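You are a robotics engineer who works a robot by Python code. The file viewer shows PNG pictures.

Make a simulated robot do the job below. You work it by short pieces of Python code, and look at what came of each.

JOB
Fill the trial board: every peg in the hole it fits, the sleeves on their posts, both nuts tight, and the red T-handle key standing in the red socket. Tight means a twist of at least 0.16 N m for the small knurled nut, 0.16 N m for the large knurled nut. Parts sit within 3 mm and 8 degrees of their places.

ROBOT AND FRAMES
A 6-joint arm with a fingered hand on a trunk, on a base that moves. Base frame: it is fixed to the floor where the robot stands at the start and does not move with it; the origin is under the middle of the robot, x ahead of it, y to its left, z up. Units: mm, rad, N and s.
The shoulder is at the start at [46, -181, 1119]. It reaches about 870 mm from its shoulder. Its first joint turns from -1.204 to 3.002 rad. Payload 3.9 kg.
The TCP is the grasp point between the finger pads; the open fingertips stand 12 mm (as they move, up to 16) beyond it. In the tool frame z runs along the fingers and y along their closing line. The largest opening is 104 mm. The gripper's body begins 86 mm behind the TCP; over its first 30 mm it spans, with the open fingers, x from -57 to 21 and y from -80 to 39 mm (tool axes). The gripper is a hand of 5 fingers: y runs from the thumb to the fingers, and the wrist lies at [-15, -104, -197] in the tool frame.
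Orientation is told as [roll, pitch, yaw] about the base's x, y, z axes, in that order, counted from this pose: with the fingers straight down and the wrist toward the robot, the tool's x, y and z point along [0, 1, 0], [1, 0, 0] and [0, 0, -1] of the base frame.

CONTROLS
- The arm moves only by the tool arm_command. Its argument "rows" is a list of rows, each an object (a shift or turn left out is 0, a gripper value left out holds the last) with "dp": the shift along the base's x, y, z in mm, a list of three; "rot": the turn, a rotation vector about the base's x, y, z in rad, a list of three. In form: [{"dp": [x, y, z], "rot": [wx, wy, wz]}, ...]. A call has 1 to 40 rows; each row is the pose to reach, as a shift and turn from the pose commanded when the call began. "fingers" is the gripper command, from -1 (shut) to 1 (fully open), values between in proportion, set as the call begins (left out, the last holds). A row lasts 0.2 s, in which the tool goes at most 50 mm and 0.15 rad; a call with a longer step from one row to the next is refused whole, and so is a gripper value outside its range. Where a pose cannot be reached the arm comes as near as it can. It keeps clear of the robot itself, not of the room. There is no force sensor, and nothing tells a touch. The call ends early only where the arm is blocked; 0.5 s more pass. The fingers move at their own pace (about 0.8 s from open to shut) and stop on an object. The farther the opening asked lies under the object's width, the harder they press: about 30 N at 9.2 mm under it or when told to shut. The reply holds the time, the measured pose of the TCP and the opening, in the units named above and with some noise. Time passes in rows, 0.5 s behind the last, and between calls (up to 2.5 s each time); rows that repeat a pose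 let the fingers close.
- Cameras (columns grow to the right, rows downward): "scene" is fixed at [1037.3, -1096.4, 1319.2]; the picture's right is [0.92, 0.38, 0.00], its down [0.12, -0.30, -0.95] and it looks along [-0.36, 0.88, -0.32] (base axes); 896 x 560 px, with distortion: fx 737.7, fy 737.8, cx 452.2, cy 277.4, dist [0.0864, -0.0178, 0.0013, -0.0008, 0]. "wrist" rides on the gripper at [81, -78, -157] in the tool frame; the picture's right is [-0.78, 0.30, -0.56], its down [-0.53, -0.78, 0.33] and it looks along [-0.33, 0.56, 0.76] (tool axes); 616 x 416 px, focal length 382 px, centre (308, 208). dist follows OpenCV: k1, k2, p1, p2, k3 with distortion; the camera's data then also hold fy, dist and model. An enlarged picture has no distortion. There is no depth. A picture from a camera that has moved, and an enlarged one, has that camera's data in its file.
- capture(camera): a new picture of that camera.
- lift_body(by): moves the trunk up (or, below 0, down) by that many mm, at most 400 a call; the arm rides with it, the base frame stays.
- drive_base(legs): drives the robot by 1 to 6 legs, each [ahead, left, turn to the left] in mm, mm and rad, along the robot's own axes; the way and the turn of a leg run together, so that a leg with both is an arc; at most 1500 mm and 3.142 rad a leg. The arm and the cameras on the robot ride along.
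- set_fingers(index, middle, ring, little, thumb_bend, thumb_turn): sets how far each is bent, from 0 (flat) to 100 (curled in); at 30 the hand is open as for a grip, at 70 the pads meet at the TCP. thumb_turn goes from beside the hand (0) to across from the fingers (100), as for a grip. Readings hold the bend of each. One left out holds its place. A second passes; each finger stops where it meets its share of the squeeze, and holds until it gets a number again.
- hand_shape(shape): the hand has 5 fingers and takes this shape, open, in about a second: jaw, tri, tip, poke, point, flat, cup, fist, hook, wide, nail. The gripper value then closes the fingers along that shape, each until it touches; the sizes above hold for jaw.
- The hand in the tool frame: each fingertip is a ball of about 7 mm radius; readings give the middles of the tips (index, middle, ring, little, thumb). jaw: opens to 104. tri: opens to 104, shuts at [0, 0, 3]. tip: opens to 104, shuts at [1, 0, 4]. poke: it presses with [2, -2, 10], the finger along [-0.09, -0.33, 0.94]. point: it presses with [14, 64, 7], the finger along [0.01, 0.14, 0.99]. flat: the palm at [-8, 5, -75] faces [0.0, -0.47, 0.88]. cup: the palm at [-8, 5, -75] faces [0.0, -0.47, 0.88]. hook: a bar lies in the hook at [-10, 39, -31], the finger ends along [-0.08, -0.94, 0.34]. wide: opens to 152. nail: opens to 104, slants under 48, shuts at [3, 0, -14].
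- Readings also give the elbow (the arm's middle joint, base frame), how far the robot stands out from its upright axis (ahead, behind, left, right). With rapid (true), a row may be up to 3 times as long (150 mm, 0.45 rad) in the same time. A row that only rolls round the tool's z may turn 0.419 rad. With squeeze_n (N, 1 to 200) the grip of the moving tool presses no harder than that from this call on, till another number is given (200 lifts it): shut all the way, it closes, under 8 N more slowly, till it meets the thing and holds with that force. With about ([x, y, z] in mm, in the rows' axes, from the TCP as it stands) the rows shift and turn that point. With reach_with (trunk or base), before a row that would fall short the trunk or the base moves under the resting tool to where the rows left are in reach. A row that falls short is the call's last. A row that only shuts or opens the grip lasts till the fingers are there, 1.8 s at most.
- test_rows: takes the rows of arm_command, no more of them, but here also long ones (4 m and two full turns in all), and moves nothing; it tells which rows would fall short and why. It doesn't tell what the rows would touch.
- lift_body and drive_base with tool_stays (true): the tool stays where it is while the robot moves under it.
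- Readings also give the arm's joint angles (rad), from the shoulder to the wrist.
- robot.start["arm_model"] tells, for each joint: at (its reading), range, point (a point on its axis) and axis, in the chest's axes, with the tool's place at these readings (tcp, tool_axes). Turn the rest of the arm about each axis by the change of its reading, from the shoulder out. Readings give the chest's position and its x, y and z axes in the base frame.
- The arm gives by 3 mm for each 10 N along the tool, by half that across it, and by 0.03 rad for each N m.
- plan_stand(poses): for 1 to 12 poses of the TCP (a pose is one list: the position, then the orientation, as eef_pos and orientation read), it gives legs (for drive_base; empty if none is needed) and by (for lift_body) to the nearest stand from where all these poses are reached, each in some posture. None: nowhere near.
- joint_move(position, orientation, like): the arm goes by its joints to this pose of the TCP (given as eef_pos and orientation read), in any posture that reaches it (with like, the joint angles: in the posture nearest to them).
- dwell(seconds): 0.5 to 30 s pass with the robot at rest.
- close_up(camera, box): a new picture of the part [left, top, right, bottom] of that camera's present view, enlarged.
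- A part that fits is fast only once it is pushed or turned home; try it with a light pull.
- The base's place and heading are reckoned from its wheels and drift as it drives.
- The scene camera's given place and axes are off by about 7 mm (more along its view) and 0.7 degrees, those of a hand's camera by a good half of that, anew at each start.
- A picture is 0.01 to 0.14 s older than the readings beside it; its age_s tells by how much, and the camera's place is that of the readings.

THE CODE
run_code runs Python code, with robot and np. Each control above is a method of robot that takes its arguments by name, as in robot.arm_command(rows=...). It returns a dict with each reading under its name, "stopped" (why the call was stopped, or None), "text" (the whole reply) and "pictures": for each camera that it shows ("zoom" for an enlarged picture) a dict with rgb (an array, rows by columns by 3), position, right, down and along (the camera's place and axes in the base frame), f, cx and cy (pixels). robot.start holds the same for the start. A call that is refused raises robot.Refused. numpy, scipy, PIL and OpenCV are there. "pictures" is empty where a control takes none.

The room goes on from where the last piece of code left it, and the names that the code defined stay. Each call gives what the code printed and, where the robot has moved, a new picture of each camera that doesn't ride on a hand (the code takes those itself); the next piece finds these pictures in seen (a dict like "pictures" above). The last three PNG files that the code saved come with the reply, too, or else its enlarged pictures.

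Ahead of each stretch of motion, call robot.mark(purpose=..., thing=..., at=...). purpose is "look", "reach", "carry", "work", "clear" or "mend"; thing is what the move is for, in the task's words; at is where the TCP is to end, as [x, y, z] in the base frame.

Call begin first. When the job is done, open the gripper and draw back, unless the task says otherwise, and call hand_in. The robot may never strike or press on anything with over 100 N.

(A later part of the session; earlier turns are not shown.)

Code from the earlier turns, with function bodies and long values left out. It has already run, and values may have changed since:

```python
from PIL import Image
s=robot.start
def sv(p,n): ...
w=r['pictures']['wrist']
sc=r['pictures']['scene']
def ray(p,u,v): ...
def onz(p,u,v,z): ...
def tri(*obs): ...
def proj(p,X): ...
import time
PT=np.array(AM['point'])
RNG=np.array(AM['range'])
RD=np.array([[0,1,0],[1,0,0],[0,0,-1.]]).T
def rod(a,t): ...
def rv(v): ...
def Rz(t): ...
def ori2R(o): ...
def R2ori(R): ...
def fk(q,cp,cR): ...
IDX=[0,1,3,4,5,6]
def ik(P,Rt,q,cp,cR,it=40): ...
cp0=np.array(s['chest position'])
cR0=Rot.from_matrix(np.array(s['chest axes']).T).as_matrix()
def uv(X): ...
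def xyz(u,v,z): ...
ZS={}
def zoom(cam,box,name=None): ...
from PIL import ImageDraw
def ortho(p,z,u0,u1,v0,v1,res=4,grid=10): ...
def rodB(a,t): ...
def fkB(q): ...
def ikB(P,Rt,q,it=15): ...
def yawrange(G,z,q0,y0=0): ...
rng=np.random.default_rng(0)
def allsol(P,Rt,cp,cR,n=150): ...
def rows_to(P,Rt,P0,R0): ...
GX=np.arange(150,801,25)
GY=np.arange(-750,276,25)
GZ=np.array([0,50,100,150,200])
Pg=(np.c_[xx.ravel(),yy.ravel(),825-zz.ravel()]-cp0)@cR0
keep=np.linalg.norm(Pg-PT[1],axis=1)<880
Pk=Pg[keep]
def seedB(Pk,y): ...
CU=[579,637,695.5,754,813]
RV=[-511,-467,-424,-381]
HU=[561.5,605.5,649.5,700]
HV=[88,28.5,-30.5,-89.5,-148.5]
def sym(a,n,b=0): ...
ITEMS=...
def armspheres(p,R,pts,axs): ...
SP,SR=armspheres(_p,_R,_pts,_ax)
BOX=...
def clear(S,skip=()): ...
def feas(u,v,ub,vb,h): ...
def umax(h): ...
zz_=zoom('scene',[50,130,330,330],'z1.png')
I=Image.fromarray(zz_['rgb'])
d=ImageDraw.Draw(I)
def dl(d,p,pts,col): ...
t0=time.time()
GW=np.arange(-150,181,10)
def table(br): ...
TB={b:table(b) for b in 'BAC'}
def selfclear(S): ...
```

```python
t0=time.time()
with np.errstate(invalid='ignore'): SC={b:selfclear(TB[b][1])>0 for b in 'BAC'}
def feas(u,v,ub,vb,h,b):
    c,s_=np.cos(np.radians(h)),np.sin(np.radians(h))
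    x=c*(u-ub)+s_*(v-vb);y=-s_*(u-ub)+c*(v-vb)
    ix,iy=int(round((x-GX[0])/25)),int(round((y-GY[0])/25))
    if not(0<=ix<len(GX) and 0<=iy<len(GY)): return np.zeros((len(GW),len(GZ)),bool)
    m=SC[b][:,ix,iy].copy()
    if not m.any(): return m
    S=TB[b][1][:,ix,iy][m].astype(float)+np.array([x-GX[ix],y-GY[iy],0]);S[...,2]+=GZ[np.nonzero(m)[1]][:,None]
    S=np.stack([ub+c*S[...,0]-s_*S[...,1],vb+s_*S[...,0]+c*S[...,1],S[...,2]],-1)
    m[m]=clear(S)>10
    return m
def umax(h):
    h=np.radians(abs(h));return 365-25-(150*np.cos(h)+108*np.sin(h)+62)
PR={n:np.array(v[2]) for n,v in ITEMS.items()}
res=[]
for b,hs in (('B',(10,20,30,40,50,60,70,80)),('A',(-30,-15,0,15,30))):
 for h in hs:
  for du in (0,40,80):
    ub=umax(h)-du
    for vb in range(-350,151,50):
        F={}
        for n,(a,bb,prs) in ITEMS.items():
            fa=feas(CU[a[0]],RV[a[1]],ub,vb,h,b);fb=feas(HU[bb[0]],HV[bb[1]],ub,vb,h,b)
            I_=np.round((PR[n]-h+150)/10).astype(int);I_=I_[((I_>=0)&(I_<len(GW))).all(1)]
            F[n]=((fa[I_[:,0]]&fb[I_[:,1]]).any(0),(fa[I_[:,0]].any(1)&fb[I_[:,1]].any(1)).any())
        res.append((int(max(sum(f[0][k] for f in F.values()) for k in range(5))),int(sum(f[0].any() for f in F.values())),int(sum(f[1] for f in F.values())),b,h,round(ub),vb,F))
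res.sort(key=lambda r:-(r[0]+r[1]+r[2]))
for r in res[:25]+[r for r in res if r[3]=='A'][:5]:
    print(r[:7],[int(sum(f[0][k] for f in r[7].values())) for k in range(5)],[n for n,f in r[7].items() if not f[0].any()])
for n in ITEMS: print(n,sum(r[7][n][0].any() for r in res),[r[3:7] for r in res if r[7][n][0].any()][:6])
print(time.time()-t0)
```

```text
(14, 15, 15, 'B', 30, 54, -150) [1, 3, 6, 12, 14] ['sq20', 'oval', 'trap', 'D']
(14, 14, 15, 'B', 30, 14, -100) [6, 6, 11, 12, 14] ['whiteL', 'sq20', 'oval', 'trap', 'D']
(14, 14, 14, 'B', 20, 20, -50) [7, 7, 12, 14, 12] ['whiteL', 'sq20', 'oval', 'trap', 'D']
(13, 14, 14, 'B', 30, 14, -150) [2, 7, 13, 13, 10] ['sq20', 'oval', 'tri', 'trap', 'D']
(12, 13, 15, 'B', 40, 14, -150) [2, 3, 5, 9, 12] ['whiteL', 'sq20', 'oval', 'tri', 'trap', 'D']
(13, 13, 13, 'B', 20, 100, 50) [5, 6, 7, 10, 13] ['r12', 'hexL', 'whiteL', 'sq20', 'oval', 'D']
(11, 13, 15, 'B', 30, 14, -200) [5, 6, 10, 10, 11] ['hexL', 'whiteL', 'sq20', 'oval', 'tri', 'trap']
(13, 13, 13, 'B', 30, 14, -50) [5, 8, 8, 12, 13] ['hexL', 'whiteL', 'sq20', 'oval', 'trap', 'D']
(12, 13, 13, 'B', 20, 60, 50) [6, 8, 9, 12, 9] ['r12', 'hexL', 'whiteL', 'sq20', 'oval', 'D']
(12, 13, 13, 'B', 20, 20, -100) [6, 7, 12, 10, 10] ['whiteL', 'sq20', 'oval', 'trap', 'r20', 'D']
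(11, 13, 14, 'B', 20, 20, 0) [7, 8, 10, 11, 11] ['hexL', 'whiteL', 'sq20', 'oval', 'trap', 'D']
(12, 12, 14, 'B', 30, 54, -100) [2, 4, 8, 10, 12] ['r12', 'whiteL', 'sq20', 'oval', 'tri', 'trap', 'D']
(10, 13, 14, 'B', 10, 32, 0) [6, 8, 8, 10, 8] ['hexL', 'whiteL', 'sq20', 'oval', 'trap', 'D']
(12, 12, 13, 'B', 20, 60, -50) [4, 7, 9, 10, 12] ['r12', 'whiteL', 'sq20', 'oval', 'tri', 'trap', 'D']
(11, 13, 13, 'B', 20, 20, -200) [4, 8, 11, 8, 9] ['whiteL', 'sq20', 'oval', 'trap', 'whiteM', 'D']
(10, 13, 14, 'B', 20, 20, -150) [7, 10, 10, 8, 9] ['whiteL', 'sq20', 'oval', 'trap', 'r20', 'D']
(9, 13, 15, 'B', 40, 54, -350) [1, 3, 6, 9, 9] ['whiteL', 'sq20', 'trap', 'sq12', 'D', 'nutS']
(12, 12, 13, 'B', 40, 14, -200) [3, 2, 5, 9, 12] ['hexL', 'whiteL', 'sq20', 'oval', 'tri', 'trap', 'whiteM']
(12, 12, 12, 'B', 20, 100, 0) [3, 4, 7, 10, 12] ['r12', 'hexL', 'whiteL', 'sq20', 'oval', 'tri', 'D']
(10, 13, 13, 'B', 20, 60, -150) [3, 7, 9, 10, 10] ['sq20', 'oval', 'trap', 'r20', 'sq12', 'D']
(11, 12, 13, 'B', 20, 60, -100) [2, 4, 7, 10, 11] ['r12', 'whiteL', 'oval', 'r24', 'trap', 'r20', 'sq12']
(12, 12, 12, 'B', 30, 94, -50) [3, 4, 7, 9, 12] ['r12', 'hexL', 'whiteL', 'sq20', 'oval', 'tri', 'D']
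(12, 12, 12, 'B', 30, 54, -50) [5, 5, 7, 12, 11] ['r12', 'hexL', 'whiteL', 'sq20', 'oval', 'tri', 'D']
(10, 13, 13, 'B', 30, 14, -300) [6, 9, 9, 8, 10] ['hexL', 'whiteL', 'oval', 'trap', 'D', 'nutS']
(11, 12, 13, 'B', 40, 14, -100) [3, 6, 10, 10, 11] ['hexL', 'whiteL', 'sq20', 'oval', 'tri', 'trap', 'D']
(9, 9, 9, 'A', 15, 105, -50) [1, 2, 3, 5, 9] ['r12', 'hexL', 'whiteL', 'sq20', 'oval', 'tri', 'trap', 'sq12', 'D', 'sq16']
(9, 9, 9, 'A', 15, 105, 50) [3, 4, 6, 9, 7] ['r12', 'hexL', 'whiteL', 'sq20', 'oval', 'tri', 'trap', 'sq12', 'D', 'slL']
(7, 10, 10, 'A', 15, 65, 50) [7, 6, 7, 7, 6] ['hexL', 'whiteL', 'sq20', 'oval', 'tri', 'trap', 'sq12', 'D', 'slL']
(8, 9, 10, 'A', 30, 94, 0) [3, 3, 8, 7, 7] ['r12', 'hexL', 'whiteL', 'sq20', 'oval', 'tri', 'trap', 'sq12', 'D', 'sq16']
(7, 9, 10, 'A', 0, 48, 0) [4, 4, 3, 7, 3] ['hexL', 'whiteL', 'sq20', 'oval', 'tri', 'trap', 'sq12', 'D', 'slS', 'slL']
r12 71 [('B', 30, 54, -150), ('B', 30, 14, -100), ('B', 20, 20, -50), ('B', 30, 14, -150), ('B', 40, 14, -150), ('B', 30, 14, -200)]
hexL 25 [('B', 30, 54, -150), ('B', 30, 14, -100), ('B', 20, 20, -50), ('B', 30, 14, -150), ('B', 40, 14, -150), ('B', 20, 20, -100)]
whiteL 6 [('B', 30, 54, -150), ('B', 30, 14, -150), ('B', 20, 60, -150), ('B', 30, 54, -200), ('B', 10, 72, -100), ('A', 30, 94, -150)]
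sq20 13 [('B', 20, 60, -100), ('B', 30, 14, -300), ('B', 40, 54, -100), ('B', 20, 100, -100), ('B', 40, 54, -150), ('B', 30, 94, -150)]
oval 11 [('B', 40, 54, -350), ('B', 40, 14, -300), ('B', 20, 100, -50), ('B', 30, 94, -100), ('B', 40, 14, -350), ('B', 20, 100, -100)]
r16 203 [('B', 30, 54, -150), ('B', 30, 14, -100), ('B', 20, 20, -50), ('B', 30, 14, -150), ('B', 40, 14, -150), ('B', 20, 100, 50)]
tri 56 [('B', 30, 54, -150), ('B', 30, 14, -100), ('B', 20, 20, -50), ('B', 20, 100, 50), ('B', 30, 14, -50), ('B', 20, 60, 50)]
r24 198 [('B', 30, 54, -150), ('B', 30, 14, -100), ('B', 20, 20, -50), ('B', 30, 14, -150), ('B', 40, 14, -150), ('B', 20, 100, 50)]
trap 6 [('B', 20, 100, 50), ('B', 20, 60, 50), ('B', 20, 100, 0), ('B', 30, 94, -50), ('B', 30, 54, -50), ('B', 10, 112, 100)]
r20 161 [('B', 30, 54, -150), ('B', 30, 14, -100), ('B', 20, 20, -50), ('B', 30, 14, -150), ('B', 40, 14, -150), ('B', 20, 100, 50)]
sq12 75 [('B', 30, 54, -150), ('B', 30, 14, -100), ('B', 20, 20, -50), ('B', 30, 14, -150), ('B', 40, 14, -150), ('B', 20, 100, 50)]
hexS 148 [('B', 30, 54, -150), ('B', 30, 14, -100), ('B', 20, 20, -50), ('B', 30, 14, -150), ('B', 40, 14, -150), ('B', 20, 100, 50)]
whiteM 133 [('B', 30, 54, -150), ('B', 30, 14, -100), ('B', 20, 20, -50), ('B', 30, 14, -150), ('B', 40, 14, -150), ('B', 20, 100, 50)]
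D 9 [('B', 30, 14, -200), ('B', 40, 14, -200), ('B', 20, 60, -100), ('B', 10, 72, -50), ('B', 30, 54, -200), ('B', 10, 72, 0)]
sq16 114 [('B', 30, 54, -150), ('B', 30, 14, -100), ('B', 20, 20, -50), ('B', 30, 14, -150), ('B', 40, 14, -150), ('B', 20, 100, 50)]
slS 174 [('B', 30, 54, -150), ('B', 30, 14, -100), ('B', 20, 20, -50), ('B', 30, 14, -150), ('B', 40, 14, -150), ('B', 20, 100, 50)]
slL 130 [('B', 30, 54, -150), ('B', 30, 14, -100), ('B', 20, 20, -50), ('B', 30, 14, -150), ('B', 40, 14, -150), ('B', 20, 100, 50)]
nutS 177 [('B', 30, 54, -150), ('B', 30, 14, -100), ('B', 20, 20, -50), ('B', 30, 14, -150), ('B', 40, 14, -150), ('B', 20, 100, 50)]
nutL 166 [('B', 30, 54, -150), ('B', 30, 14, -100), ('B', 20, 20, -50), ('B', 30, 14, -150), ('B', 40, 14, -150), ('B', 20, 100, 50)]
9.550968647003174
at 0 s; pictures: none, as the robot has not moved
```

```python
t0=time.time()
xs=np.arange(-100,601,100);ys=np.arange(-800,-199,100);YW=np.arange(-210,121,15)
G=np.array([(x,y) for x in xs for y in ys],float)
for dz in (120,220):
    P=(np.c_[G,np.full(len(G),825-dz)]-cp0)@cR0
    n=24
    out={}
    for y in YW:
        q=rng.uniform(RNG[:,0],RNG[:,1],(len(G)*n,7));q[:,0]=rng.uniform(-1.1,0.8,len(q));q[:,3]=1.3
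        q,e,pts,_=ikB(np.repeat(P,n,0),np.tile(cR0.T@Rz(np.radians(y))@RD,(len(q),1,1)),q,25)
        el=pts[:,3]@cR0.T+cp0
        for i in np.nonzero(e<1)[0]:
            out.setdefault((bool(q[i,1]>1.45),bool(q[i,5]>0)),{}).setdefault(i//n,{})[y]=el[i]
    for key,o in sorted(out.items()):
        print('dz',dz,'up,q6>0',key,' '.join('%16d'%y for y in ys))
        for ix,x in enumerate(xs):
            row=[]
            for iy in range(len(ys)):
                dd=o.get(ix*len(ys)+iy,{})
                row.append('%4d:%-4d(%2d)%4d'%(min(dd),max(dd),len(dd),min(v[2] for v in dd.values())+dz) if dd else '        -        ')
            print('%4d'%x,' '.join(row))
print(time.time()-t0)
```

```text
7 -210:-195( 2)1069
 100 -165:-150( 2)1143 -210:30  ( 3)1144         -                 -                 -         -195:-180( 2)1101 -210:120 ( 2)1015
 200 -135:-30 ( 3)1136 -195:30  ( 5)1122 -210:120 ( 6)1131 -195:-180( 2)1185 -210:-105( 5)1103 -210:120 ( 2)1047   75:120 ( 4)1007
 300 -105:-75 ( 3)1121 -150:15  ( 6)1098 -165:120 (10)1080 -120:120 ( 7)1078  -90:120 ( 6)1058  -15:120 ( 5)1014 -105:120 (11) 928
 400         -          -90:0   ( 5)1092  -75:45  ( 8)1086  -90:105 (11)1047  -60:105 (12)1030  -15:105 ( 8) 994  -90:90  (10) 908
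 500         -          -60:-30 ( 2)1094  -60:15  ( 5)1058  -60:60  ( 7)1027 -105:120 (10) 980  -90:120 (11) 938  -90:105 (10) 917
 600         -                 -          -45:-30 ( 2)1090 -105:15  ( 6)1036 -120:45  ( 7)1000 -120:75  (10) 971 -120:90  (12) 953
dz 120 up,q6>0 (True, False)             -800             -700             -600             -500             -400             -300             -200
-100         -                 -                 -                 -                 -                 -                 -        
   0         -                 -                 -                 -                 -                 -                 -        
 100 -150:-150( 1)1193         -                 -                 -                 -                 -                 -        
 200 -120:-120( 1)1230 -165:-150( 2)1212   90:120 ( 3)1195         -         -195:-90 ( 7)1215 -210:-210( 1)1333   90:105 ( 2)1273
 300         -         -135:0   ( 4)1235 -165:45  ( 6)1215 -105:75  ( 3)1222 -210:90  ( 8)1234    0:75  ( 2)1207   45:60  ( 2)1268
 400         -          -75:-60 ( 2)1246 -120:15  ( 9)1191 -120:45  ( 8)1211  -60:90  (10)1228  -30:75  ( 6)1276   15:30  ( 2)1297
 500         -                 -                 -          -75:0   ( 6)1276  -45:30  ( 6)1289  -15:15  ( 3)1302         -        
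 600         -                 -                 -                 -                 -                 -                 -        
dz 120 up,q6>0 (True, True)             -800             -700             -600             -500             -400             -300             -200
-100         -                 -                 -                 -                 -                 -                 -        
   0         -                 -                 -                 -                 -                 -                 -        
 100         -                 -                 -                 -         -105:-105( 1)1252 -195:-180( 2)1253  105:120 ( 2)1242
 200 -105:-105( 1)1217 -150:-150( 1)1245 -210:90  ( 5)1216 -210:-165( 4)1209 -210:-75 (10)1190 -210:120 ( 5)1226 -210:120 ( 5)1236
 300         -         -120:0   ( 4)1203 -150:45  ( 5)1215 -210:120 (12)1218 -210:120 (12)1238 -210:120 ( 5)1235   75:120 ( 3)1297
 400         -          -60:-30 ( 2)1248  -90:15  ( 6)1219 -120:60  (11)1205   30:90  ( 5)1254   15:120 ( 8)1284         -        
 500         -                 -                 -          -75:15  ( 6)1275   15:45  ( 3)1278   45:60  ( 2)1295         -        
 600         -                 -                 -                 -                 -                 -                 -        
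dz 220 up,q6>0 (False, False)             -800             -700             -600             -500             -400             -300             -200
-100 -150:-75 ( 5)1178 -210:-180( 3)1193   60:90  ( 3)1227         -                 -         -180:-150( 3)1200 -210:-180( 2)1189
   0 -150:-90 ( 5)1169 -210:-30 ( 5)1172   60:120 ( 5)1255         -         -180:-105( 5)1180 -210:-90 ( 9)1114 -210:120 ( 4)1111
 100 -135:-45 ( 7)1154 -195:15  ( 7)1150   60:120 ( 5)1218 -210:-90 ( 7)1207 -210:-60 (10)1097 -210:120 (12)1062  -15:120 (10)1094
 200 -120:-45 ( 6)1142 -165:15  (11)1125 -180:120 (15)1125 -210:120 (15)1096 -210:120 (12)1042 -135:120 (18)1019  -15:120 (10)1036
 300         -         -135:0   (10)1105 -180:60  (17)1080 -135:120 (18)1047 -120:120 (17)1015 -120:120 (17)1009 -135:105 (12)1021
 400         -         -105:-15 ( 7)1106 -135:30  (12)1070 -180:90  (19)1039 -135:120 (18)1014 -135:120 (18)1008 -135:105 (17)1011
 500         -                 -          -90:0   ( 7)1087 -120:45  (12)1049 -135:75  (15)1025 -165:120 (20)1012 -210:120 (20)1011
 600         -                 -                 -          -60:0   ( 5)1103  -90:30  ( 9)1061  -90:60  (11)1043  -90:75  (12)1040
dz 220 up,q6>0 (False, True)             -800             -700             -600             -500             -400             -300             -200
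-100 -135:-75 ( 5)1171 -195:-30 ( 4)1214   15:120 ( 8)1180         -                 -         -195:-165( 3)1232 -210:-180( 3)1191
   0 -135:-60 ( 5)1184 -195:0   ( 6)1155 -210:120 ( 9)1210         -         -195:-135( 5)1246 -210:-90 ( 6)1163 -210:120 ( 9)1114
 100 -135:-60 ( 5)1184 -195:0   ( 8)1190 -210:120 (12)1186 -210:120 (11)1243 -210:120 ( 8)1184 -210:120 (12)1116 -210:120 (16)1080
 200 -105:-60 ( 4)1165 -165:0   (11)1170 -210:120 (17)1162 -210:120 (15)1156 -210:120 (10)1113 -210:120 (10)1071 -120:120 (15)1036
 300         -         -120:-15 ( 7)1157 -180:45  (15)1135 -210:120 (23)1108 -210:120 (11)1095  -90:120 (10)1029 -105:120 (11)1016
 400         -          -75:-30 ( 4)1151  -75:15  ( 6)1138  -60:75  ( 9)1126 -210:120 (11)1103 -105:120 (12)1016 -105:120 (14)1008
 500         -                 -          -60:-15 ( 4)1128  -45:30  ( 6)1100 -135:75  (12)1059 -135:105 (14)1027 -210:120 (17)1013
 600         -                 -                 -          -75:-15 ( 2)1144  -90:30  ( 5)1100  -90:45  ( 6)1066  -90:60  ( 8)1049
dz 220 up,q6>0 (True, False)             -800             -700             -600             -500             -400             -300             -200
-100         -                 -                 -                 -                 -                 -                 -        
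   0         -                 -                 -                 -                 -                 -                 -        
 100         -                 -                 -           90:120 ( 3)1306         -                 -                 -        
 200         -                 -            0:0   ( 1)1306   60:60  ( 1)1297   75:75  ( 1)1304         -                 -        
 300         -                 -                 -                 -                 -                 -                 -        
 400         -                 -                 -                 -                 -                 -                 -        
 500         -                 -                 -                 -                 -                 -                 -        
 600         -                 -                 -                 -                 -                 -                 -        
dz 220 up,q6>0 (True, True)             -800             -700             -600             -500             -400             -300             -200
-100         -                 -                 -                 -                 -                 -                 -        
   0         -                 -                 -                 -                 -                 -                 -        
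 100         -         -105:-105( 1)1311 -135:-135( 1)1302         -                 -                 -                 -        
 200         -                 -          -75:-75 ( 1)1316         -          -15:-15 ( 1)1303         -                 -        
 300         -                 -                 -                 -                 -                 -                 -        
 400         -                 -                 -                 -                 -                 -                 -        
 500         -                 -                 -                 -                 -                 -                 -        
 600         -                 -                 -                 -                 -                 -                 -        
11.829399108886719
at 0 s; pictures: none, as the robot has not moved
```

```python
t0=time.time()
GX=np.arange(160,761,20);GY=np.arange(-760,161,20);GW=np.arange(-120,126,5);ZR=[595,630,665,700,735]
xx,yy=np.meshgrid(GX,GY,indexing='ij')
TS={}
for zr in ZR:
    Pg=(np.c_[xx.ravel(),yy.ravel(),np.full(xx.size,zr)]-cp0)@cR0
    dd=np.linalg.norm(Pg-PT[1],axis=1);keep=(dd<880)&(dd>480);Pk=Pg[keep]
    Sa=np.full((len(GW),len(Pg),len(SR),3),np.nan,np.float32)
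    for k,y in enumerate(GW):
        q,e,pts,axs=ikB(Pk,np.tile(cR0.T@Rz(np.radians(y))@RD,(len(Pk),1,1)),seedB(Pk,y),16)
        mg=np.minimum(q-RNG[:,0],RNG[:,1]-q)[:,IDX].min(1)
        ok=(e<1)&(q[:,5]<-0.3)&(mg>0.04)&(q[:,3]>0.4)
        S,_=armspheres(*fkB(q));S=S@cR0.T+cp0
        ok&=selfclear(S)>0
        S[~ok]=np.nan;Sa[k,keep]=S
    TS[zr]=Sa.reshape(len(GW),len(GX),len(GY),len(SR),3)
print(time.time()-t0)
def feas(u,v,ub,vb,h,dz):
    c,s_=np.cos(np.radians(h)),np.sin(np.radians(h))
    x=c*(u-ub)+s_*(v-vb);y=-s_*(u-ub)+c*(v-vb)
    ix,iy=int(round((x-GX[0])/20)),int(round((y-GY[0])/20))
    if not(0<=ix<len(GX) and 0<=iy<len(GY)): return np.zeros(len(GW),bool)
    m=np.ones(len(GW),bool)
    for zr in (820-dz,890-dz):
        S=TS[zr][:,ix,iy].astype(float)+np.array([x-GX[ix],y-GY[iy],dz])
        m&=np.isfinite(S[:,0,0])
        if not m.any(): return m
        S=S[m];S=np.stack([ub+c*S[...,0]-s_*S[...,1],vb+s_*S[...,0]+c*S[...,1],S[...,2]],-1)
        m[m]=clear(S)>10
    return m
ITEMS['oval']=((4,1),(1,1),sym(130,180)+sym(40,180,90))
PR={n:np.array(v[2]) for n,v in ITEMS.items()}
res=[]
for dz in (155,190,225):
 for h in (10,15,20,25,30,35,40):
  for du in (0,20,40,60,80):
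    ub=umax(h)-du
    for vb in range(-260,101,20):
        F={}
        for n,(a,bb,prs) in ITEMS.items():
            fa=feas(CU[a[0]],RV[a[1]],ub,vb,h,dz);fb=feas(HU[bb[0]],HV[bb[1]],ub,vb,h,dz)
            I_=np.round((PR[n]-h+120)/5).astype(int);v_=((I_>=0)&(I_<len(GW))).all(1);I_=I_[v_]
            F[n]=PR[n][v_][fa[I_[:,0]]&fb[I_[:,1]]]
        res.append((sum(len(f)>0 for f in F.values()),dz,h,round(ub),vb,F))
res.sort(key=lambda r:-r[0])
for r in res[:25]: print(r[:5],[n for n,f in r[5].items() if not len(f)])
for n in ITEMS: print(n,sum(len(r[5][n])>0 for r in res),[r[1:5] for r in res if len(r[5][n])][:6])
print(time.time()-t0)
```

```text
38.19131684303284
(11, 155, 20, 20, -80) ['hexL', 'whiteL', 'sq20', 'oval', 'tri', 'trap', 'sq12', 'D']
(11, 155, 20, 20, -60) ['hexL', 'whiteL', 'sq20', 'oval', 'tri', 'trap', 'sq12', 'D']
(11, 155, 20, 20, -40) ['hexL', 'whiteL', 'sq20', 'oval', 'tri', 'trap', 'sq12', 'D']
(11, 190, 20, 40, -60) ['hexL', 'whiteL', 'sq20', 'oval', 'tri', 'trap', 'sq12', 'D']
(11, 190, 25, 36, -80) ['whiteL', 'sq20', 'oval', 'tri', 'trap', 'sq12', 'D', 'sq16']
(11, 190, 25, 16, -80) ['hexL', 'whiteL', 'sq20', 'oval', 'tri', 'trap', 'sq12', 'D']
(11, 190, 30, 34, -80) ['whiteL', 'sq20', 'oval', 'tri', 'trap', 'sq12', 'D', 'sq16']
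(11, 225, 20, 40, -40) ['hexL', 'whiteL', 'sq20', 'oval', 'tri', 'trap', 'D', 'nutL']
(10, 155, 10, 112, 100) ['r12', 'hexL', 'whiteL', 'sq20', 'oval', 'r16', 'tri', 'trap', 'D']
(10, 155, 15, 105, 80) ['r12', 'hexL', 'whiteL', 'sq20', 'oval', 'r16', 'tri', 'trap', 'D']
(10, 155, 15, 85, 80) ['r12', 'hexL', 'whiteL', 'sq20', 'oval', 'r16', 'tri', 'trap', 'D']
(10, 155, 15, 65, 20) ['r12', 'hexL', 'whiteL', 'sq20', 'oval', 'tri', 'r24', 'trap', 'D']
(10, 155, 15, 65, 40) ['r12', 'hexL', 'whiteL', 'sq20', 'oval', 'tri', 'r24', 'trap', 'D']
(10, 155, 15, 65, 60) ['r12', 'hexL', 'whiteL', 'sq20', 'oval', 'tri', 'r24', 'trap', 'D']
(10, 155, 15, 45, 0) ['r12', 'hexL', 'whiteL', 'sq20', 'oval', 'tri', 'r24', 'trap', 'D']
(10, 155, 15, 25, -20) ['r12', 'hexL', 'whiteL', 'sq20', 'oval', 'tri', 'trap', 'D', 'nutL']
(10, 155, 20, 60, 20) ['r12', 'hexL', 'whiteL', 'sq20', 'oval', 'tri', 'trap', 'sq12', 'D']
(10, 155, 20, 40, -40) ['r12', 'whiteL', 'sq20', 'oval', 'tri', 'r24', 'trap', 'sq12', 'D']
(10, 155, 20, 40, -20) ['r12', 'whiteL', 'sq20', 'oval', 'tri', 'r24', 'trap', 'sq12', 'D']
(10, 155, 20, 40, 40) ['r12', 'hexL', 'whiteL', 'sq20', 'oval', 'tri', 'trap', 'D', 'nutL']
(10, 155, 20, 20, 0) ['r12', 'hexL', 'whiteL', 'sq20', 'oval', 'tri', 'r24', 'trap', 'D']
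(10, 155, 20, 20, 20) ['r12', 'hexL', 'whiteL', 'sq20', 'oval', 'tri', 'trap', 'D', 'nutL']
(10, 155, 25, 36, -20) ['r12', 'whiteL', 'sq20', 'oval', 'tri', 'trap', 'sq12', 'D', 'sq16']
(10, 155, 25, 36, 0) ['r12', 'hexL', 'whiteL', 'sq20', 'oval', 'tri', 'trap', 'sq12', 'D']
(10, 155, 25, 16, -120) ['hexL', 'whiteL', 'sq20', 'oval', 'tri', 'trap', 'sq12', 'D', 'sq16']
r12 337 [(155, 20, 20, -80), (155, 20, 20, -60), (155, 20, 20, -40), (190, 20, 40, -60), (190, 25, 36, -80), (190, 25, 16, -80)]
hexL 101 [(190, 25, 36, -80), (190, 30, 34, -80), (155, 20, 40, -40), (155, 20, 40, -20), (155, 25, 36, -20), (155, 25, 16, -80)]
whiteL 2 [(155, 25, 56, -160), (155, 20, 80, -140)]
sq20 0 []
oval 0 []
r16 1271 [(155, 20, 20, -80), (155, 20, 20, -60), (155, 20, 20, -40), (190, 20, 40, -60), (190, 25, 36, -80), (190, 25, 16, -80)]
tri 52 [(225, 15, 105, 100), (225, 20, 60, 40), (225, 20, 20, -40), (225, 20, 20, -20), (225, 20, 20, 0), (225, 20, 20, 20)]
r24 1079 [(155, 20, 20, -80), (155, 20, 20, -60), (155, 20, 20, -40), (190, 20, 40, -60), (190, 25, 36, -80), (190, 25, 16, -80)]
trap 0 []
r20 892 [(155, 20, 20, -80), (155, 20, 20, -60), (155, 20, 20, -40), (190, 20, 40, -60), (190, 25, 36, -80), (190, 25, 16, -80)]
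sq12 207 [(225, 20, 40, -40), (155, 10, 112, 100), (155, 15, 105, 80), (155, 15, 85, 80), (155, 15, 65, 20), (155, 15, 65, 40)]
hexS 756 [(155, 20, 20, -80), (155, 20, 20, -60), (155, 20, 20, -40), (190, 20, 40, -60), (190, 25, 36, -80), (190, 25, 16, -80)]
whiteM 558 [(155, 20, 20, -80), (155, 20, 20, -60), (155, 20, 20, -40), (190, 20, 40, -60), (190, 25, 36, -80), (190, 25, 16, -80)]
D 0 []
sq16 338 [(155, 20, 20, -80), (155, 20, 20, -60), (155, 20, 20, -40), (190, 20, 40, -60), (190, 25, 16, -80), (225, 20, 40, -40)]
slS 1195 [(155, 20, 20, -80), (155, 20, 20, -60), (155, 20, 20, -40), (190, 20, 40, -60), (190, 25, 36, -80), (190, 25, 16, -80)]
slL 1147 [(155, 20, 20, -80), (155, 20, 20, -60), (155, 20, 20, -40), (190, 20, 40, -60), (190, 25, 36, -80), (190, 25, 16, -80)]
nutS 1139 [(155, 20, 20, -80), (155, 20, 20, -60), (155, 20, 20, -40), (190, 20, 40, -60), (190, 25, 36, -80), (190, 25, 16, -80)]
nutL 1271 [(155, 20, 20, -80), (155, 20, 20, -60), (155, 20, 20, -40), (190, 20, 40, -60), (190, 25, 36, -80), (190, 25, 16, -80)]
101.360102891922
at 0 s; pictures: none, as the robot has not moved
```

```python
t0=time.time()
print('foot',uv(onz(w,283,318,0)),uv(onz(w,320,308,0)))
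zoom('wrist',[180,220,400,370],'z1.png')
ORDER=['r12','hexL','whiteL','sq20','oval','r16','tri','r24','trap','r20','sq12','hexS','whiteM','D','sq16','slS','slL','nutS','nutL']
ITEMS['oval']=((4,1),(1,1),sym(130,180));PR={n:np.array(v[2]) for n,v in ITEMS.items()}
for dz in (120,155,190):
    if 820-dz not in TS or 890-dz not in TS:
        for zr in (820-dz,890-dz):
            if zr in TS: continue
            Pg=(np.c_[xx.ravel(),yy.ravel(),np.full(xx.size,zr)]-cp0)@cR0
            dd=np.linalg.norm(Pg-PT[1],axis=1);keep=(dd<880)&(dd>450);Pk=Pg[keep]
            Sa=np.full((len(GW),len(Pg),len(SR),3),np.nan,np.float32)
            for k,y in enumerate(GW):
                q,e,pts,axs=ikB(Pk,np.tile(cR0.T@Rz(np.radians(y))@RD,(len(Pk),1,1)),seedB(Pk,y),16)
                mg=np.minimum(q-RNG[:,0],RNG[:,1]-q)[:,IDX].min(1)
                S,_=armspheres(*fkB(q));S=S@cR0.T+cp0
                ok=(e<1)&(q[:,5]<-0.3)&(mg>0.04)&(q[:,3]>0.4)&(selfclear(S)>0)
                S[~ok]=np.nan;Sa[k,keep]=S
            TS[zr]=Sa.reshape(len(GW),len(GX),len(GY),len(SR),3)
    for h in (10,20,30,40):
        ST=[(umax(h)-du,vb) for du in (0,30,60,90) for vb in range(-330,271,30)]
        line=[]
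        for n in ORDER:
            a,bb,_=ITEMS[n]
            fa=np.array([feas(CU[a[0]],RV[a[1]],ub,vb,h,dz) for ub,vb in ST]);fb=np.array([feas(HU[bb[0]],HV[bb[1]],ub,vb,h,dz) for ub,vb in ST])
            I_=np.round((PR[n]-h+120)/5).astype(int);v_=((I_>=0)&(I_<len(GW))).all(1);I_=I_[v_]
            sc_=np.minimum(fa.sum(0)[I_[:,0]],fb.sum(0)[I_[:,1]]);k=sc_.argmax()
            line.append('%s%s:%d/%d'%(n,PR[n][v_][k],fa.sum(0)[I_[k,0]],fb.sum(0)[I_[k,1]]))
        print(dz,h,' '.join(line))
print(time.time()-t0)
```

```text
foot [  416.03 -1039.08     0.  ] [  464.62 -1203.37     0.  ]
120 10 r12[-90  90]:44/13 hexL[-40  60]:42/12 whiteL[11 90]:5/28 sq20[15  0]:26/7 oval[-50   0]:19/7 r16[-90  90]:20/16 tri[-104  -60]:25/2 r24[-90  45]:35/22 trap[125   0]:0/14 r20[-90 105]:42/16 sq12[-105   90]:27/26 hexS[-82  60]:42/19 whiteM[15 90]:47/45 D[127   0]:0/0 sq16[-17  90]:31/53 slS[-75  90]:31/23 slL[-90  75]:37/31 nutS[-90  75]:43/34 nutL[-15  60]:42/52
120 20 r12[-90  75]:41/23 hexL[-40  60]:28/20 whiteL[11 90]:5/19 sq20[15  0]:20/12 oval[-50   0]:28/14 r16[-90 105]:28/25 tri[-44 120]:11/19 r24[-60  45]:19/22 trap[125   0]:0/7 r20[-60 105]:38/43 sq12[75 90]:5/54 hexS[-82  60]:14/37 whiteM[15 90]:42/42 D[127   0]:0/0 sq16[-17  90]:11/64 slS[-90  90]:28/28 slL[-60 -90]:17/24 nutS[-75  90]:40/34 nutL[-45  30]:49/52
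120 30 r12[-90 120]:25/19 hexL[-40 120]:10/23 whiteL[11 90]:1/20 sq20[15  0]:15/9 oval[-50   0]:31/14 r16[-75 105]:54/32 tri[136 -60]:4/1 r24[-45 -45]:13/17 trap[125   0]:0/0 r20[-45 105]:16/38 sq12[75 90]:4/50 hexS[-22  60]:7/39 whiteM[15 90]:3/26 D[127   0]:1/0 sq16[73 90]:4/65 slS[-75  90]:48/37 slL[-45 -90]:7/14 nutS[-45  15]:19/24 nutL[-75  45]:44/52
120 40 r12[-75 -75]:0/0 hexL[-40 -60]:0/0 whiteL[-79   0]:0/0 sq20[15  0]:2/8 oval[-50   0]:13/15 r16[-60 105]:34/34 tri[136 -60]:1/3 r24[-30 -45]:7/8 trap[125   0]:1/0 r20[120 105]:2/28 sq12[-15   0]:0/0 hexS[158  60]:3/29 whiteM[-75   0]:9/0 D[127   0]:3/0 sq16[-17   0]:0/0 slS[-75  75]:27/28 slL[120 -75]:1/5 nutS[135  30]:6/7 nutL[-75  15]:16/29
155 10 r12[-90  75]:32/12 hexL[-40  60]:33/12 whiteL[11 90]:3/26 sq20[15  0]:20/6 oval[-50   0]:12/5 r16[-60  90]:31/26 tri[-44 120]:43/1 r24[-90  90]:40/25 trap[125   0]:0/14 r20[-90 105]:43/24 sq12[-105   90]:33/39 hexS[-82  60]:49/32 whiteM[15 90]:45/44 D[127   0]:0/0 sq16[-17  90]:29/45 slS[-60  75]:30/28 slL[-90  75]:41/34 nutS[-90  75]:46/29 nutL[-30  30]:36/36
155 20 r12[-90  90]:44/25 hexL[-40  60]:31/22 whiteL[11 90]:2/31 sq20[15  0]:17/13 oval[-50   0]:20/16 r16[-60 105]:42/38 tri[-44 120]:16/26 r24[-75  90]:30/39 trap[125   0]:0/20 r20[-75 105]:47/50 sq12[-15 -90]:4/5 hexS[-82  60]:28/51 whiteM[15 90]:44/49 D[127   0]:0/0 sq16[-17  90]:10/58 slS[-60  75]:43/38 slL[-75 -90]:27/34 nutS[-90  75]:45/39 nutL[-30  30]:47/51
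155 30 r12[-90 120]:36/31 hexL[-40  60]:12/24 whiteL[-79   0]:0/0 sq20[15  0]:13/14 oval[-50   0]:27/18 r16[-60 105]:55/48 tri[136 -60]:2/14 r24[-45 -60]:17/21 trap[125   0]:1/4 r20[-60 105]:26/44 sq12[75 90]:5/51 hexS[-22  60]:11/44 whiteM[15 90]:8/33 D[127   0]:2/0 sq16[ 73 -90]:2/7 slS[-60  90]:50/46 slL[-60 -90]:9/26 nutS[-60  15]:29/29 nutL[-60  15]:39/40
155 40 r12[-75  15]:3/13 hexL[-40 -60]:0/0 whiteL[-79   0]:0/0 sq20[15  0]:4/11 oval[-50   0]:8/17 r16[-75 105]:44/52 tri[-44   0]:0/0 r24[-45 -45]:13/21 trap[125   0]:2/0 r20[120 105]:3/32 sq12[-15   0]:0/0 hexS[158 -60]:2/2 whiteM[-75   0]:23/0 D[127   0]:1/0 sq16[73 90]:1/46 slS[-75  75]:35/44 slL[-75 -75]:0/13 nutS[-45  15]:10/15 nutL[-75  15]:18/30
190 10 r12[-90  75]:23/12 hexL[-40  60]:23/11 whiteL[11 90]:2/24 sq20[15  0]:14/5 oval[-50   0]:7/5 r16[-30  90]:30/29 tri[-44 120]:48/2 r24[-90  90]:42/32 trap[125   0]:0/12 r20[-90 105]:38/36 sq12[-15  90]:37/38 hexS[-82  60]:47/35 whiteM[15 90]:40/43 D[127   0]:0/0 sq16[-17  90]:29/39 slS[-30  60]:30/27 slL[-90  45]:43/36 nutS[-90  60]:40/22 nutL[-15  30]:31/38
190 20 r12[-90 105]:37/25 hexL[-40 120]:29/27 whiteL[-79   0]:0/0 sq20[15  0]:11/15 oval[-50   0]:10/15 r16[-30  90]:43/40 tri[-44 120]:24/36 r24[-75  90]:40/46 trap[125   0]:0/23 r20[-75 105]:50/49 sq12[-15 -90]:10/15 hexS[-82  60]:46/48 whiteM[15 90]:51/54 D[127   0]:0/0 sq16[-17 -90]:12/23 slS[-45  75]:41/41 slL[-75  45]:39/51 nutS[-90  60]:50/37 nutL[-30  30]:41/47
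190 30 r12[-90 120]:41/40 hexL[-40  60]:10/31 whiteL[-79   0]:0/0 sq20[15  0]:8/16 oval[-50   0]:19/21 r16[-45 105]:54/54 tri[ 76 120]:1/57 r24[-60 -60]:22/23 trap[125   0]:0/19 r20[-75 105]:40/52 sq12[ 75 -90]:3/13 hexS[-82 -60]:16/17 whiteM[15 90]:19/46 D[127   0]:0/0 sq16[-17 -90]:2/19 slS[-45  75]:49/52 slL[-45 -90]:16/38 nutS[-75  75]:42/46 nutL[-75  15]:32/45
190 40 r12[-75  15]:12/14 hexL[-40  60]:1/28 whiteL[-79   0]:0/0 sq20[15  0]:4/12 oval[-50   0]:7/19 r16[-60  90]:46/58 tri[136 -60]:1/13 r24[-60 -60]:13/24 trap[125   0]:0/1 r20[-75 105]:8/39 sq12[75 90]:1/47 hexS[-22 -60]:4/10 whiteM[-75   0]:38/0 D[127   0]:1/0 sq16[-17   0]:0/0 slS[-75  60]:37/48 slL[120 -75]:1/29 nutS[-60  15]:20/26 nutL[-75 -75]:20/28
36.57725167274475
at 0 s; pictures: z1.png
```

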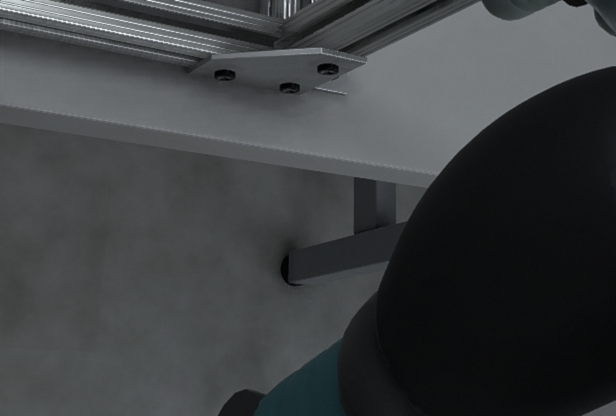

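```python
t0=time.time()
BOX['beam']=([395,-572,1355],[440,222,1900])
BOX['beamR']=([395,-572,1355],[1100,-540,1900])
def spheres_rel(Q):
    p,R,pts,axs=fkB(Q);S,_=armspheres(p,R,pts,axs)
    F=np.stack([p+R@np.array(c,float) for c in [(-15,55,-15),(0,-55,-10),(-15,55,-55)]],1)
    return np.concatenate([S,F],1)@cR0.T+cp0,p@cR0.T+cp0
SR2=np.r_[SR,40,18,42]
def tobench(S,ub,vb,h,dz):
    c,s_=np.cos(np.radians(h)),np.sin(np.radians(h))
    return np.stack([ub+c*S[...,0]-s_*S[...,1],vb+s_*S[...,0]+c*S[...,1],S[...,2]+dz],-1)
def boxd(S,lo,hi): return np.linalg.norm(np.maximum(np.maximum(np.array(lo)-S,S-np.array(hi)),0),axis=-1)
def envclear(S,skip=()): return np.min([(boxd(S,*b)-SR2).min(-1) for k,b in BOX.items() if k not in skip],0)
def selfc(S):
    a=selfclear(S[...,:len(SR),:]);b=(boxd(S,[-110,-130,900],[130,130,1520])-SR2)[...,2:].min(-1)
    return np.minimum(a,b)
def legdev(p):
    a,b=p[...,:1,:],p[...,-1:,:];t=np.clip(((p-a)*(b-a)).sum(-1)/((b-a)**2).sum(-1),0,1)
    return np.linalg.norm(p-a-t[...,None]*(b-a),axis=-1).max(-1),np.minimum(a[...,0,2],b[...,0,2])-p[...,2].min(-1)
S1=(38,-70,22,175)
def relpose(u,v,z,psi,st):
    ub,vb,h,dz=st;c,s_=np.cos(np.radians(h)),np.sin(np.radians(h))
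    return np.array([c*(u-ub)+s_*(v-vb),-s_*(u-ub)+c*(v-vb),z-dz]),Rz(np.radians(psi-h))@RD
def ikrel(P,R,seed=None):
    Pk_=((P-cp0)@cR0)[None];y=np.degrees(R2ori(R)[2])
    q,e,_,_=ikB(Pk_,(cR0.T@R)[None],seedB(Pk_,y) if seed is None else np.array(seed,float)[None],30)
    return q[0],e[0]
for ps in (-40,-20,0,20):
    qe,e=ikrel(*relpose(680,-400,960,ps,S1));S,_=spheres_rel(qe[None]);print(ps,qe,e,envclear(tobench(S,*S1)),selfc(S))
qe,e=ikrel(*relpose(680,-400,960,0,S1))
qs=np.array(s['joint angles']);qs[5]=2.007
N=3000;tt=np.linspace(0,1,11)
qm=(qs+qe)/2+rng.normal(0,1,(N,7))*np.array([.4,.3,0,.35,.5,0,.5]);qm[:,5]=rng.uniform(-0.7,0.7,N)
qm=np.clip(qm,RNG[:,0]+.1*(RNG[:,1]>0),RNG[:,1]-.1*(RNG[:,1]>0))
L1=qs+(qm-qs)[:,None]*tt[:,None];L2=qm[:,None]+(qe-qm)[:,None]*tt[:,None]
Sa,pa=spheres_rel(L1.reshape(-1,7));Sb,pb=spheres_rel(L2.reshape(-1,7))
Sa=Sa.reshape(N,11,-1,3);Sb=Sb.reshape(N,11,-1,3);pa=pa.reshape(N,11,3);pb=pb.reshape(N,11,3)
d1,k1=legdev(pa);d2,k2=legdev(pb)
ln=np.linalg.norm(np.diff(pa,axis=1),axis=2).sum(1)+np.linalg.norm(np.diff(pb,axis=1),axis=2).sum(1)
sf=np.minimum(selfc(Sa).min(1),selfc(Sb).min(1))
c2=envclear(tobench(Sb,*S1)).min(1)
cA=np.minimum(envclear(tobench(Sa,S1[0],S1[1],S1[2],0)).min(1),c2)
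cB=np.minimum(envclear(tobench(Sa,0,0,-21.2,175)).min(1),c2)
for f in np.linspace(0,1,6): cB=np.minimum(cB,envclear(tobench(Sa[:,-1],S1[0]*f,S1[1]*f,-21.2+f*(S1[2]+21.2),175)))
for nm,c in (('drive first',cA),('lift first',cB)):
    ok=(d1<170)&(d2<170)&(k1<35)&(k2<35)&(sf>5)&(c>40)&(np.abs(qm[:,5])>0.35)
    print(nm,ok.sum())
    for i in np.nonzero(ok)[0][np.argsort(ln[ok])][:5]: print(qm[i],pa[i,-1].round(),'len',round(ln[i]),'dev',round(d1[i]),round(d2[i]),'clear',round(c[i]),round(sf[i]))
print(time.time()-t0)
```

```text
-40 [ 0.3   0.79  0.    1.7   0.22 -1.54  1.11] 2.4402204262657147e-13 [88.34] [122.82]
-20 [ 0.13  0.99  0.    1.77  0.49 -1.27  0.95] 5.253733341064613e-13 [42.3] [160.78]
0 [-0.04  1.21  0.    1.76  0.78 -0.94  0.72] 6.588610078701658e-13 [6.23] [199.68]
20 [-0.06  1.32  0.    1.69  1.17 -0.76  0.21] 1.1436551443482877e-12 [-11.78] [217.4]
drive first 0
lift first 0
1.9400019645690918
at 0 s; pictures: none, as the robot has not moved
```

```python
qe,e=ikrel(*relpose(670,-400,960,-40,S1))
def trial(qm):
    N=len(qm)
    L1=qs+(qm-qs)[:,None]*tt[:,None];L2=qm[:,None]+(qe-qm)[:,None]*tt[:,None]
    Sa,pa=spheres_rel(L1.reshape(-1,7));Sb,pb=spheres_rel(L2.reshape(-1,7))
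    Sa=Sa.reshape(N,11,-1,3);Sb=Sb.reshape(N,11,-1,3);pa=pa.reshape(N,11,3);pb=pb.reshape(N,11,3)
    d1,k1=legdev(pa);d2,k2=legdev(pb)
    ln=np.linalg.norm(np.diff(pa,axis=1),axis=2).sum(1)+np.linalg.norm(np.diff(pb,axis=1),axis=2).sum(1)
    sf=np.minimum(selfc(Sa).min(1),selfc(Sb).min(1))
    c2=envclear(tobench(Sb,*S1)).min(1)
    cA=np.minimum(envclear(tobench(Sa,S1[0],S1[1],S1[2],0)).min(1),c2)
    cB=np.minimum(envclear(tobench(Sa,0,0,-21.2,175)).min(1),c2)
    for f in np.linspace(0,1,6): cB=np.minimum(cB,envclear(tobench(Sa[:,-1],S1[0]*f,S1[1]*f,-21.2+f*(S1[2]+21.2),175)))
    return d1,d2,k1,k2,ln,sf,cA,cB,pa[:,-1]
for mode in (0,1):
  for sg in (1,-1):
    mu=(qs+qe)/2;mu[5]=0.5*sg;sd=np.array([.4,.3,0,.35,.5,.3,.5])
    for it in range(8):
        qm=np.clip(mu+rng.normal(0,1,(500,7))*sd,RNG[:,0]+.1*(RNG[:,1]>0),RNG[:,1]-.1*(RNG[:,1]>0))
        d1,d2,k1,k2,ln,sf,cA,cB,pm=trial(qm);c=(cA,cB)[mode];H=lambda x:np.maximum(x,0)
        cost=ln+10*(H(d1-160)+H(d2-160)+H(k1-30)+H(k2-30)+H(15-sf)+H(50-c))+2000*H(0.4-sg*qm[:,5])+100*(np.abs(qm-qs).sum(1)+np.abs(qm-qe).sum(1))
        b=np.argsort(cost)[:30];mu=qm[b].mean(0);sd=qm[b].std(0)*1.2
    i=b[0];print(mode,sg,qm[i],pm[i].round(),'len',round(ln[i]),'dev',round(d1[i]),round(d2[i]),'sink',round(k1[i]),round(k2[i]),'clear',round(c[i]),round(sf[i]),round(cost[i]))
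print(qe)
S,_=spheres_rel(qs[None])
print([float(envclear(tobench(S,S1[0]*f,S1[1]*f,-21.2+f*(S1[2]+21.2),0))[0].round()) for f in np.linspace(0,1,11)])
```

```text
0 1 [ 0.18  1.04  0.    1.75 -0.64  0.71  1.1 ] [ 528. -277. 1006.] len 808 dev 111 160 sink 0 0 clear 24 129 2168
0 -1 [-0.17  0.9   0.    1.9  -1.44 -0.41  0.51] [ 520. -393.  946.] len 779 dev 160 106 sink 0 0 clear 24 129 2207
1 1 [-0.05  0.89  0.    1.76 -0.7   0.76 -0.41] [ 508. -267.  920.] len 784 dev 127 134 sink 0 0 clear 44 129 1993
1 -1 [-0.32  0.93  0.    2.01 -1.5  -0.41  0.34] [ 484. -349.  929.] len 756 dev 160 106 sink 0 0 clear 44 129 2019
[ 0.25  0.82  0.    1.75  0.24 -1.55  1.15]
[68.0, 66.0, 82.0, 74.0, 47.0, 26.0, 15.0, 13.0, 13.0, 16.0, 24.0]
at 0 s; pictures: none, as the robot has not moved
```

```python
def evalposes(L,st):
    PRs=[relpose(*a,st) for a in L]
    P=np.array([(p-cp0)@cR0 for p,_ in PRs]);R=np.array([cR0.T@r for _,r in PRs])
    q=np.array([seedB(P[i:i+1],L[i][3]-st[2])[0] for i in range(len(L))])
    q,e,_,_=ikB(P,R,q,18)
    S,_=spheres_rel(q)
    mg=np.minimum(q-RNG[:,0],RNG[:,1]-q)[:,IDX].min(1)
    Sb=tobench(S,*st)
    ce=np.min([(boxd(Sb,*b)-SR2)[...,:(len(SR) if k in('tray','board','table') else None)].min(-1) for k,b in BOX.items()],0)
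    sc=np.minimum.reduce([ce,selfc(S)+10,mg*300,(q[:,3]-0.35)*100,(-q[:,5]-0.3)*100])
    return np.where(e<1,sc,-100-e),q
t0=time.time();out=[]
for h in (20,25):
  for ub in (20,40,60,80):
    for vb in range(-140,21,20):
        st=(ub,vb,h,175)
        L=[(CU[2],RV[1],z,p) for p in (-70,-50,-30) for z in (820,890)]+[(HU[0],HV[0],z,p) for p in (75,90,105) for z in (820,890)]+[(CU[3],RV[0],z,-40) for z in (820,890)]+[(HU[1],HV[0],z,p) for p in (60,120) for z in (820,890)]
        sc_,q=evalposes(L,st);sc_=sc_.reshape(-1,2).min(1)
        out.append((min(sc_[:3].max(),sc_[3:6].max(),sc_[6],sc_[7:].max()),st,sc_.round()))
out.sort(key=lambda a:-a[0])
for o in out[:10]:print(o)
print(time.time()-t0)
```

```text
(np.float64(-11.601938386780603), (20, -80, 25, 175), array([ 36.,  36.,  36., -67., -39., -12.,   4., -48.,   5.]))
(np.float64(-18.784644484148743), (20, -140, 20, 175), array([  36.,   36.,   36.,  -39.,  -13.,    3.,   22.,  -19., -142.]))
(np.float64(-21.122842833345402), (40, -120, 25, 175), array([ 36.,  36.,  13., -72., -49., -21.,  36., -54.,   5.]))
(np.float64(-25.787983743636573), (40, -80, 20, 175), array([ 36.,  36.,  36., -78., -53., -26.,  23., -59.,   5.]))
(np.float64(-26.04077545895717), (20, -120, 20, 175), array([  36.,   36.,   36.,  -46.,  -20.,    3.,   12.,  -26., -133.]))
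(np.float64(-27.17551631323593), (20, -140, 25, 175), array([  36.,   36.,   27.,  -47.,  -22.,    3.,   36.,  -27., -127.]))
(np.float64(-27.532782726668373), (40, -100, 25, 175), array([ 36.,  36.,  17., -80., -55., -28.,  36., -62.,   5.]))
(np.float64(-28.591830992946683), (80, 20, 25, 175), array([  36.,   36., -216.,  -52.,  -35.,  -29.,   24.,  -54.,   -4.]))
(np.float64(-30.556199056320708), (60, -120, 20, 175), array([  36.,   36.,   31., -135.,  -58.,  -31.,   36., -117.,    5.]))
(np.float64(-31.461688306233867), (40, -60, 20, 175), array([ 36.,  36.,  36., -84., -59., -31.,   9., -65.,   5.]))
2.059492588043213
at 0 s; pictures: none, as the robot has not moved
```

```python
def detail(a,st):
    sc_,q=evalposes([a],st);S,_=spheres_rel(q);Sb=tobench(S,*st)
    ds={k:(round(float((boxd(Sb,*b)-SR2).min())),int((boxd(Sb,*b)-SR2).argmin())) for k,b in BOX.items()}
    print(a,sc_,q[0],'elbow',S[0,0].round(),'bellows',selfclear(S[:,:len(SR)]),'self',selfc(S),{k:v for k,v in ds.items() if v[0]<40})
for p in (75,90,105,120): detail((HU[0],HV[0],820,p),(36,-80,25,190))
for p in (75,90,105,120): detail((HU[0],HV[0],820,p),(20,-60,20,155))
```

```text
(561.5, 88, 820, 75) [-82.69] [ 0.47 -0.19  0.    1.44  0.3  -1.34 -0.85] elbow [ 182. -118.  823.] bellows [-92.69] self [-92.69] {'table': (25, 12), 'side': (11, 14), 'board': (-24, 12)}
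(561.5, 88, 820, 90) [-54.88] [ 0.55 -0.15  0.    1.34  0.43 -1.45 -1.08] elbow [ 206. -133.  832.] bellows [-64.88] self [-64.88] {'table': (25, 12), 'side': (5, 14), 'key': (37, 3), 'board': (-18, 12)}
(561.5, 88, 820, 105) [-26.86] [ 0.64 -0.12  0.    1.21  0.52 -1.56 -1.31] elbow [ 233. -142.  847.] bellows [-36.86] self [-36.86] {'table': (25, 12), 'side': (3, 14), 'key': (36, 8), 'board': (-18, 13)}
(561.5, 88, 820, 120) [1.02] [ 0.75 -0.11  0.    1.03  0.56 -1.65 -1.54] elbow [ 262. -144.  869.] bellows [-8.98] self [-8.98] {'table': (25, 12), 'side': (5, 14), 'key': (38, 8), 'board': (-18, 13)}
(561.5, 88, 820, 75) [-64.25] [ 0.55 -0.24  0.    1.43  0.28 -1.44 -0.89] elbow [ 203. -104.  837.] bellows [-74.25] self [-74.25] {'table': (25, 12), 'side': (11, 14), 'board': (-24, 12)}
(561.5, 88, 820, 90) [-39.24] [ 0.63 -0.19  0.    1.33  0.41 -1.55 -1.1 ] elbow [ 227. -118.  848.] bellows [-49.24] self [-49.24] {'table': (25, 12), 'side': (5, 14), 'key': (34, 3), 'board': (-18, 13)}
(561.5, 88, 820, 105) [-12.06] [ 0.73 -0.17  0.    1.18  0.5  -1.65 -1.33] elbow [ 253. -126.  865.] bellows [-22.06] self [-22.06] {'table': (25, 12), 'side': (3, 14), 'key': (33, 2), 'board': (-18, 13)}
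(561.5, 88, 820, 120) [4.87] [ 0.84 -0.16  0.    0.99  0.53 -1.73 -1.56] elbow [ 280. -128.  889.] bellows [5.34] self [5.34] {'table': (25, 12), 'side': (5, 14), 'key': (35, 2), 'board': (-18, 13)}
at 0 s; pictures: none, as the robot has not moved
```

```python
for z in (720,770,900): print(z,[uv(onz(sc,u/2,v/2,z)).round() for u,v in [(692,468),(752,378),(480,462),(0,372)]])
print('left leg foot',uv(onz(sc,78/2,920/2,0)))
print('wall',uv(onz(sc,620/2,770/2,0)),uv(onz(sc,100/2,770/2,0)))
zoom('scene',[0,150,420,480],'z1.png');
```

```text
720 [array([200., 772., 720.]), array([ 213., 1431.,  720.]), array([-129.,  797.,  720.]), array([-1211.,  1416.,   720.])]
770 [array([231., 591., 770.]), array([ 242., 1195.,  770.]), array([-71., 614., 770.]), array([-1062.,  1181.,   770.])]
900 [array([311., 120., 900.]), array([320., 581., 900.]), array([ 81., 138., 900.]), array([-676.,  571.,  900.])]
left leg foot [-781.56  665.17    0.  ]
wall [ -36.48 1179.09    0.  ] [-1023.38  1177.51     0.  ]
at 0 s; pictures: z1.png
```

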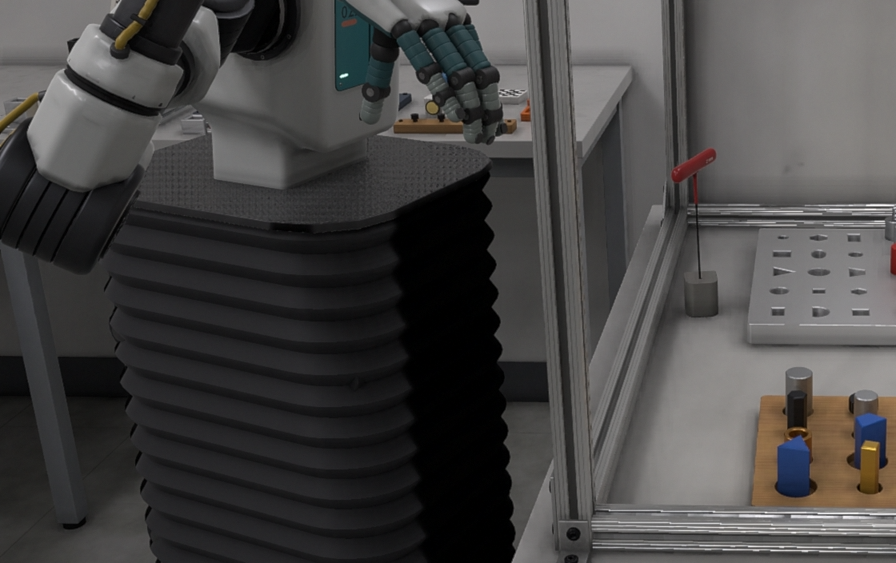

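```python
BOX['side']=([405,205,770],[1100,240,1700])
def scoreB(L,STS):
    # L: n x 4 (u,v,z,psi) ; STS: n x 4 (ub,vb,h,dz)
    L=np.array(L,float);STS=np.array(STS,float);c,s_=np.cos(np.radians(STS[:,2])),np.sin(np.radians(STS[:,2]))
    du,dv=L[:,0]-STS[:,0],L[:,1]-STS[:,1]
    P=(np.c_[c*du+s_*dv,-s_*du+c*dv,L[:,2]-STS[:,3]]-cp0)@cR0
    y=L[:,3]-STS[:,2];R=cR0.T@rodB(np.tile([0,0,1.],(len(L),1)),np.radians(y))@RD
    q,e,_,_=ikB(P,R,seedB(P,y),16)
    S,_=spheres_rel(q);mg=np.minimum(q-RNG[:,0],RNG[:,1]-q)[:,IDX].min(1)
    Sb=np.stack([STS[:,0,None]+c[:,None]*S[...,0]-s_[:,None]*S[...,1],STS[:,1,None]+s_[:,None]*S[...,0]+c[:,None]*S[...,1],S[...,2]+STS[:,3,None]],-1)
    ce=np.min([(boxd(Sb,*b)-SR2)[...,:len(SR)].min(-1) for k,b in BOX.items()],0)
    sc=np.minimum.reduce([ce,selfc(S)+5,mg*300,(q[:,3]-0.35)*100,(-q[:,5]-0.3)*100])
    return np.where(e<1,sc,-99),q
def smap(u,v,h,dz,ub,vbs,psis):
    L=[(u,v,z,p) for vb in vbs for p in psis for z in (818,895)];ST=[(ub,vb,h,dz) for vb in vbs for p in psis for z in (0,1)]
    sc_=scoreB(L,ST)[0].reshape(len(vbs),len(psis),2).min(2)
    print('ub',ub,'h',h,'dz',dz,'psi',psis)
    for vb,r in zip(vbs,sc_):print('%5d'%vb,' '.join('%4d'%a if a>0 else '   .' for a in r))
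ps=list(range(-75,121,15))
for ub in (50,90):
    smap(CU[2],RV[1],20,175,ub,range(-120,121,40),ps)
    smap(HU[0],HV[0],20,175,ub,range(40,261,40),ps)
```

```text
ub 50 h 20 dz 175 psi [-75, -60, -45, -30, -15, 0, 15, 30, 45, 60, 75, 90, 105, 120]
 -120   34   33   34   34    9    .    .    .    .    .    .    .    .    .
  -80   34   34   33   33   19    0    .    .    .    .    .    .    .    .
  -40   33   34   34   34   34   18    7    8    .    .    .    .    .    .
    0   34   33   34   34   34   34   33    .    .    .    .    .    .    .
   40   23   33   34   33   34   33    .    .    .    .    .    .    .    .
   80    .   18   32   34   24    .    .    .    .    .    .    .    .    .
  120    .    .    .    .    .    .    .    .    .    .    .    .    .    .
ub 50 h 20 dz 175 psi [-75, -60, -45, -30, -15, 0, 15, 30, 45, 60, 75, 90, 105, 120]
   40    .    .    .    .    .    .    .    .    .    .    .    .    .    .
   80    .    .    .    .    .    .    .    .    .    .    .    .    .    .
  120    .    .    .    .    .    .    .    .    .    .    8   13   12    .
  160    .    .    .    .    .    .    .    .   11   28   31   30   27    .
  200    .    .    .    .    .    .    .   23   31   31   31   31   31    9
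  240    .    .    .    .    .    3   16   30   30   31   31   31   30   23
ub 90 h 20 dz 175 psi [-75, -60, -45, -30, -15, 0, 15, 30, 45, 60, 75, 90, 105, 120]
 -120   34   34   34    6    .    .    .    .    .    .    .    .    .    .
  -80   33   34   34   10    .    .    .    .    .    .    .    .    .    .
  -40   33   33   33   19    .    .    .    .    .    .    .    .    .    .
    0   33   34   33   34   18    .    5    6    .    .    .    .    .    .
   40   33   34   34   34   26   20   34    .    .    .    .    .    .    .
   80   34   33   34   33   27   32    .    .    .    .    .    .    .    .
  120   15   33   34   33   31    .    .    .    .    .    .    .    .    .
ub 90 h 20 dz 175 psi [-75, -60, -45, -30, -15, 0, 15, 30, 45, 60, 75, 90, 105, 120]
   40    .    .    .    .    .    .    .    .    .    .    .    .    .    .
   80    .    .    .    .    .    .    .    .    .    .    .    .    .    .
  120    .    .    .    .    .    .    .    .    .    .    4   10    9    .
  160    .    .    .    .    .    .    .    .    5   26   31   23   18    3
  200    .    .    .    .    .    .    .   19   30   30   31   30   25   17
  240    .    .    .    .    .    3   16   31   31   31   31   31   31   26
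at 0 s; pictures: none, as the robot has not moved
```

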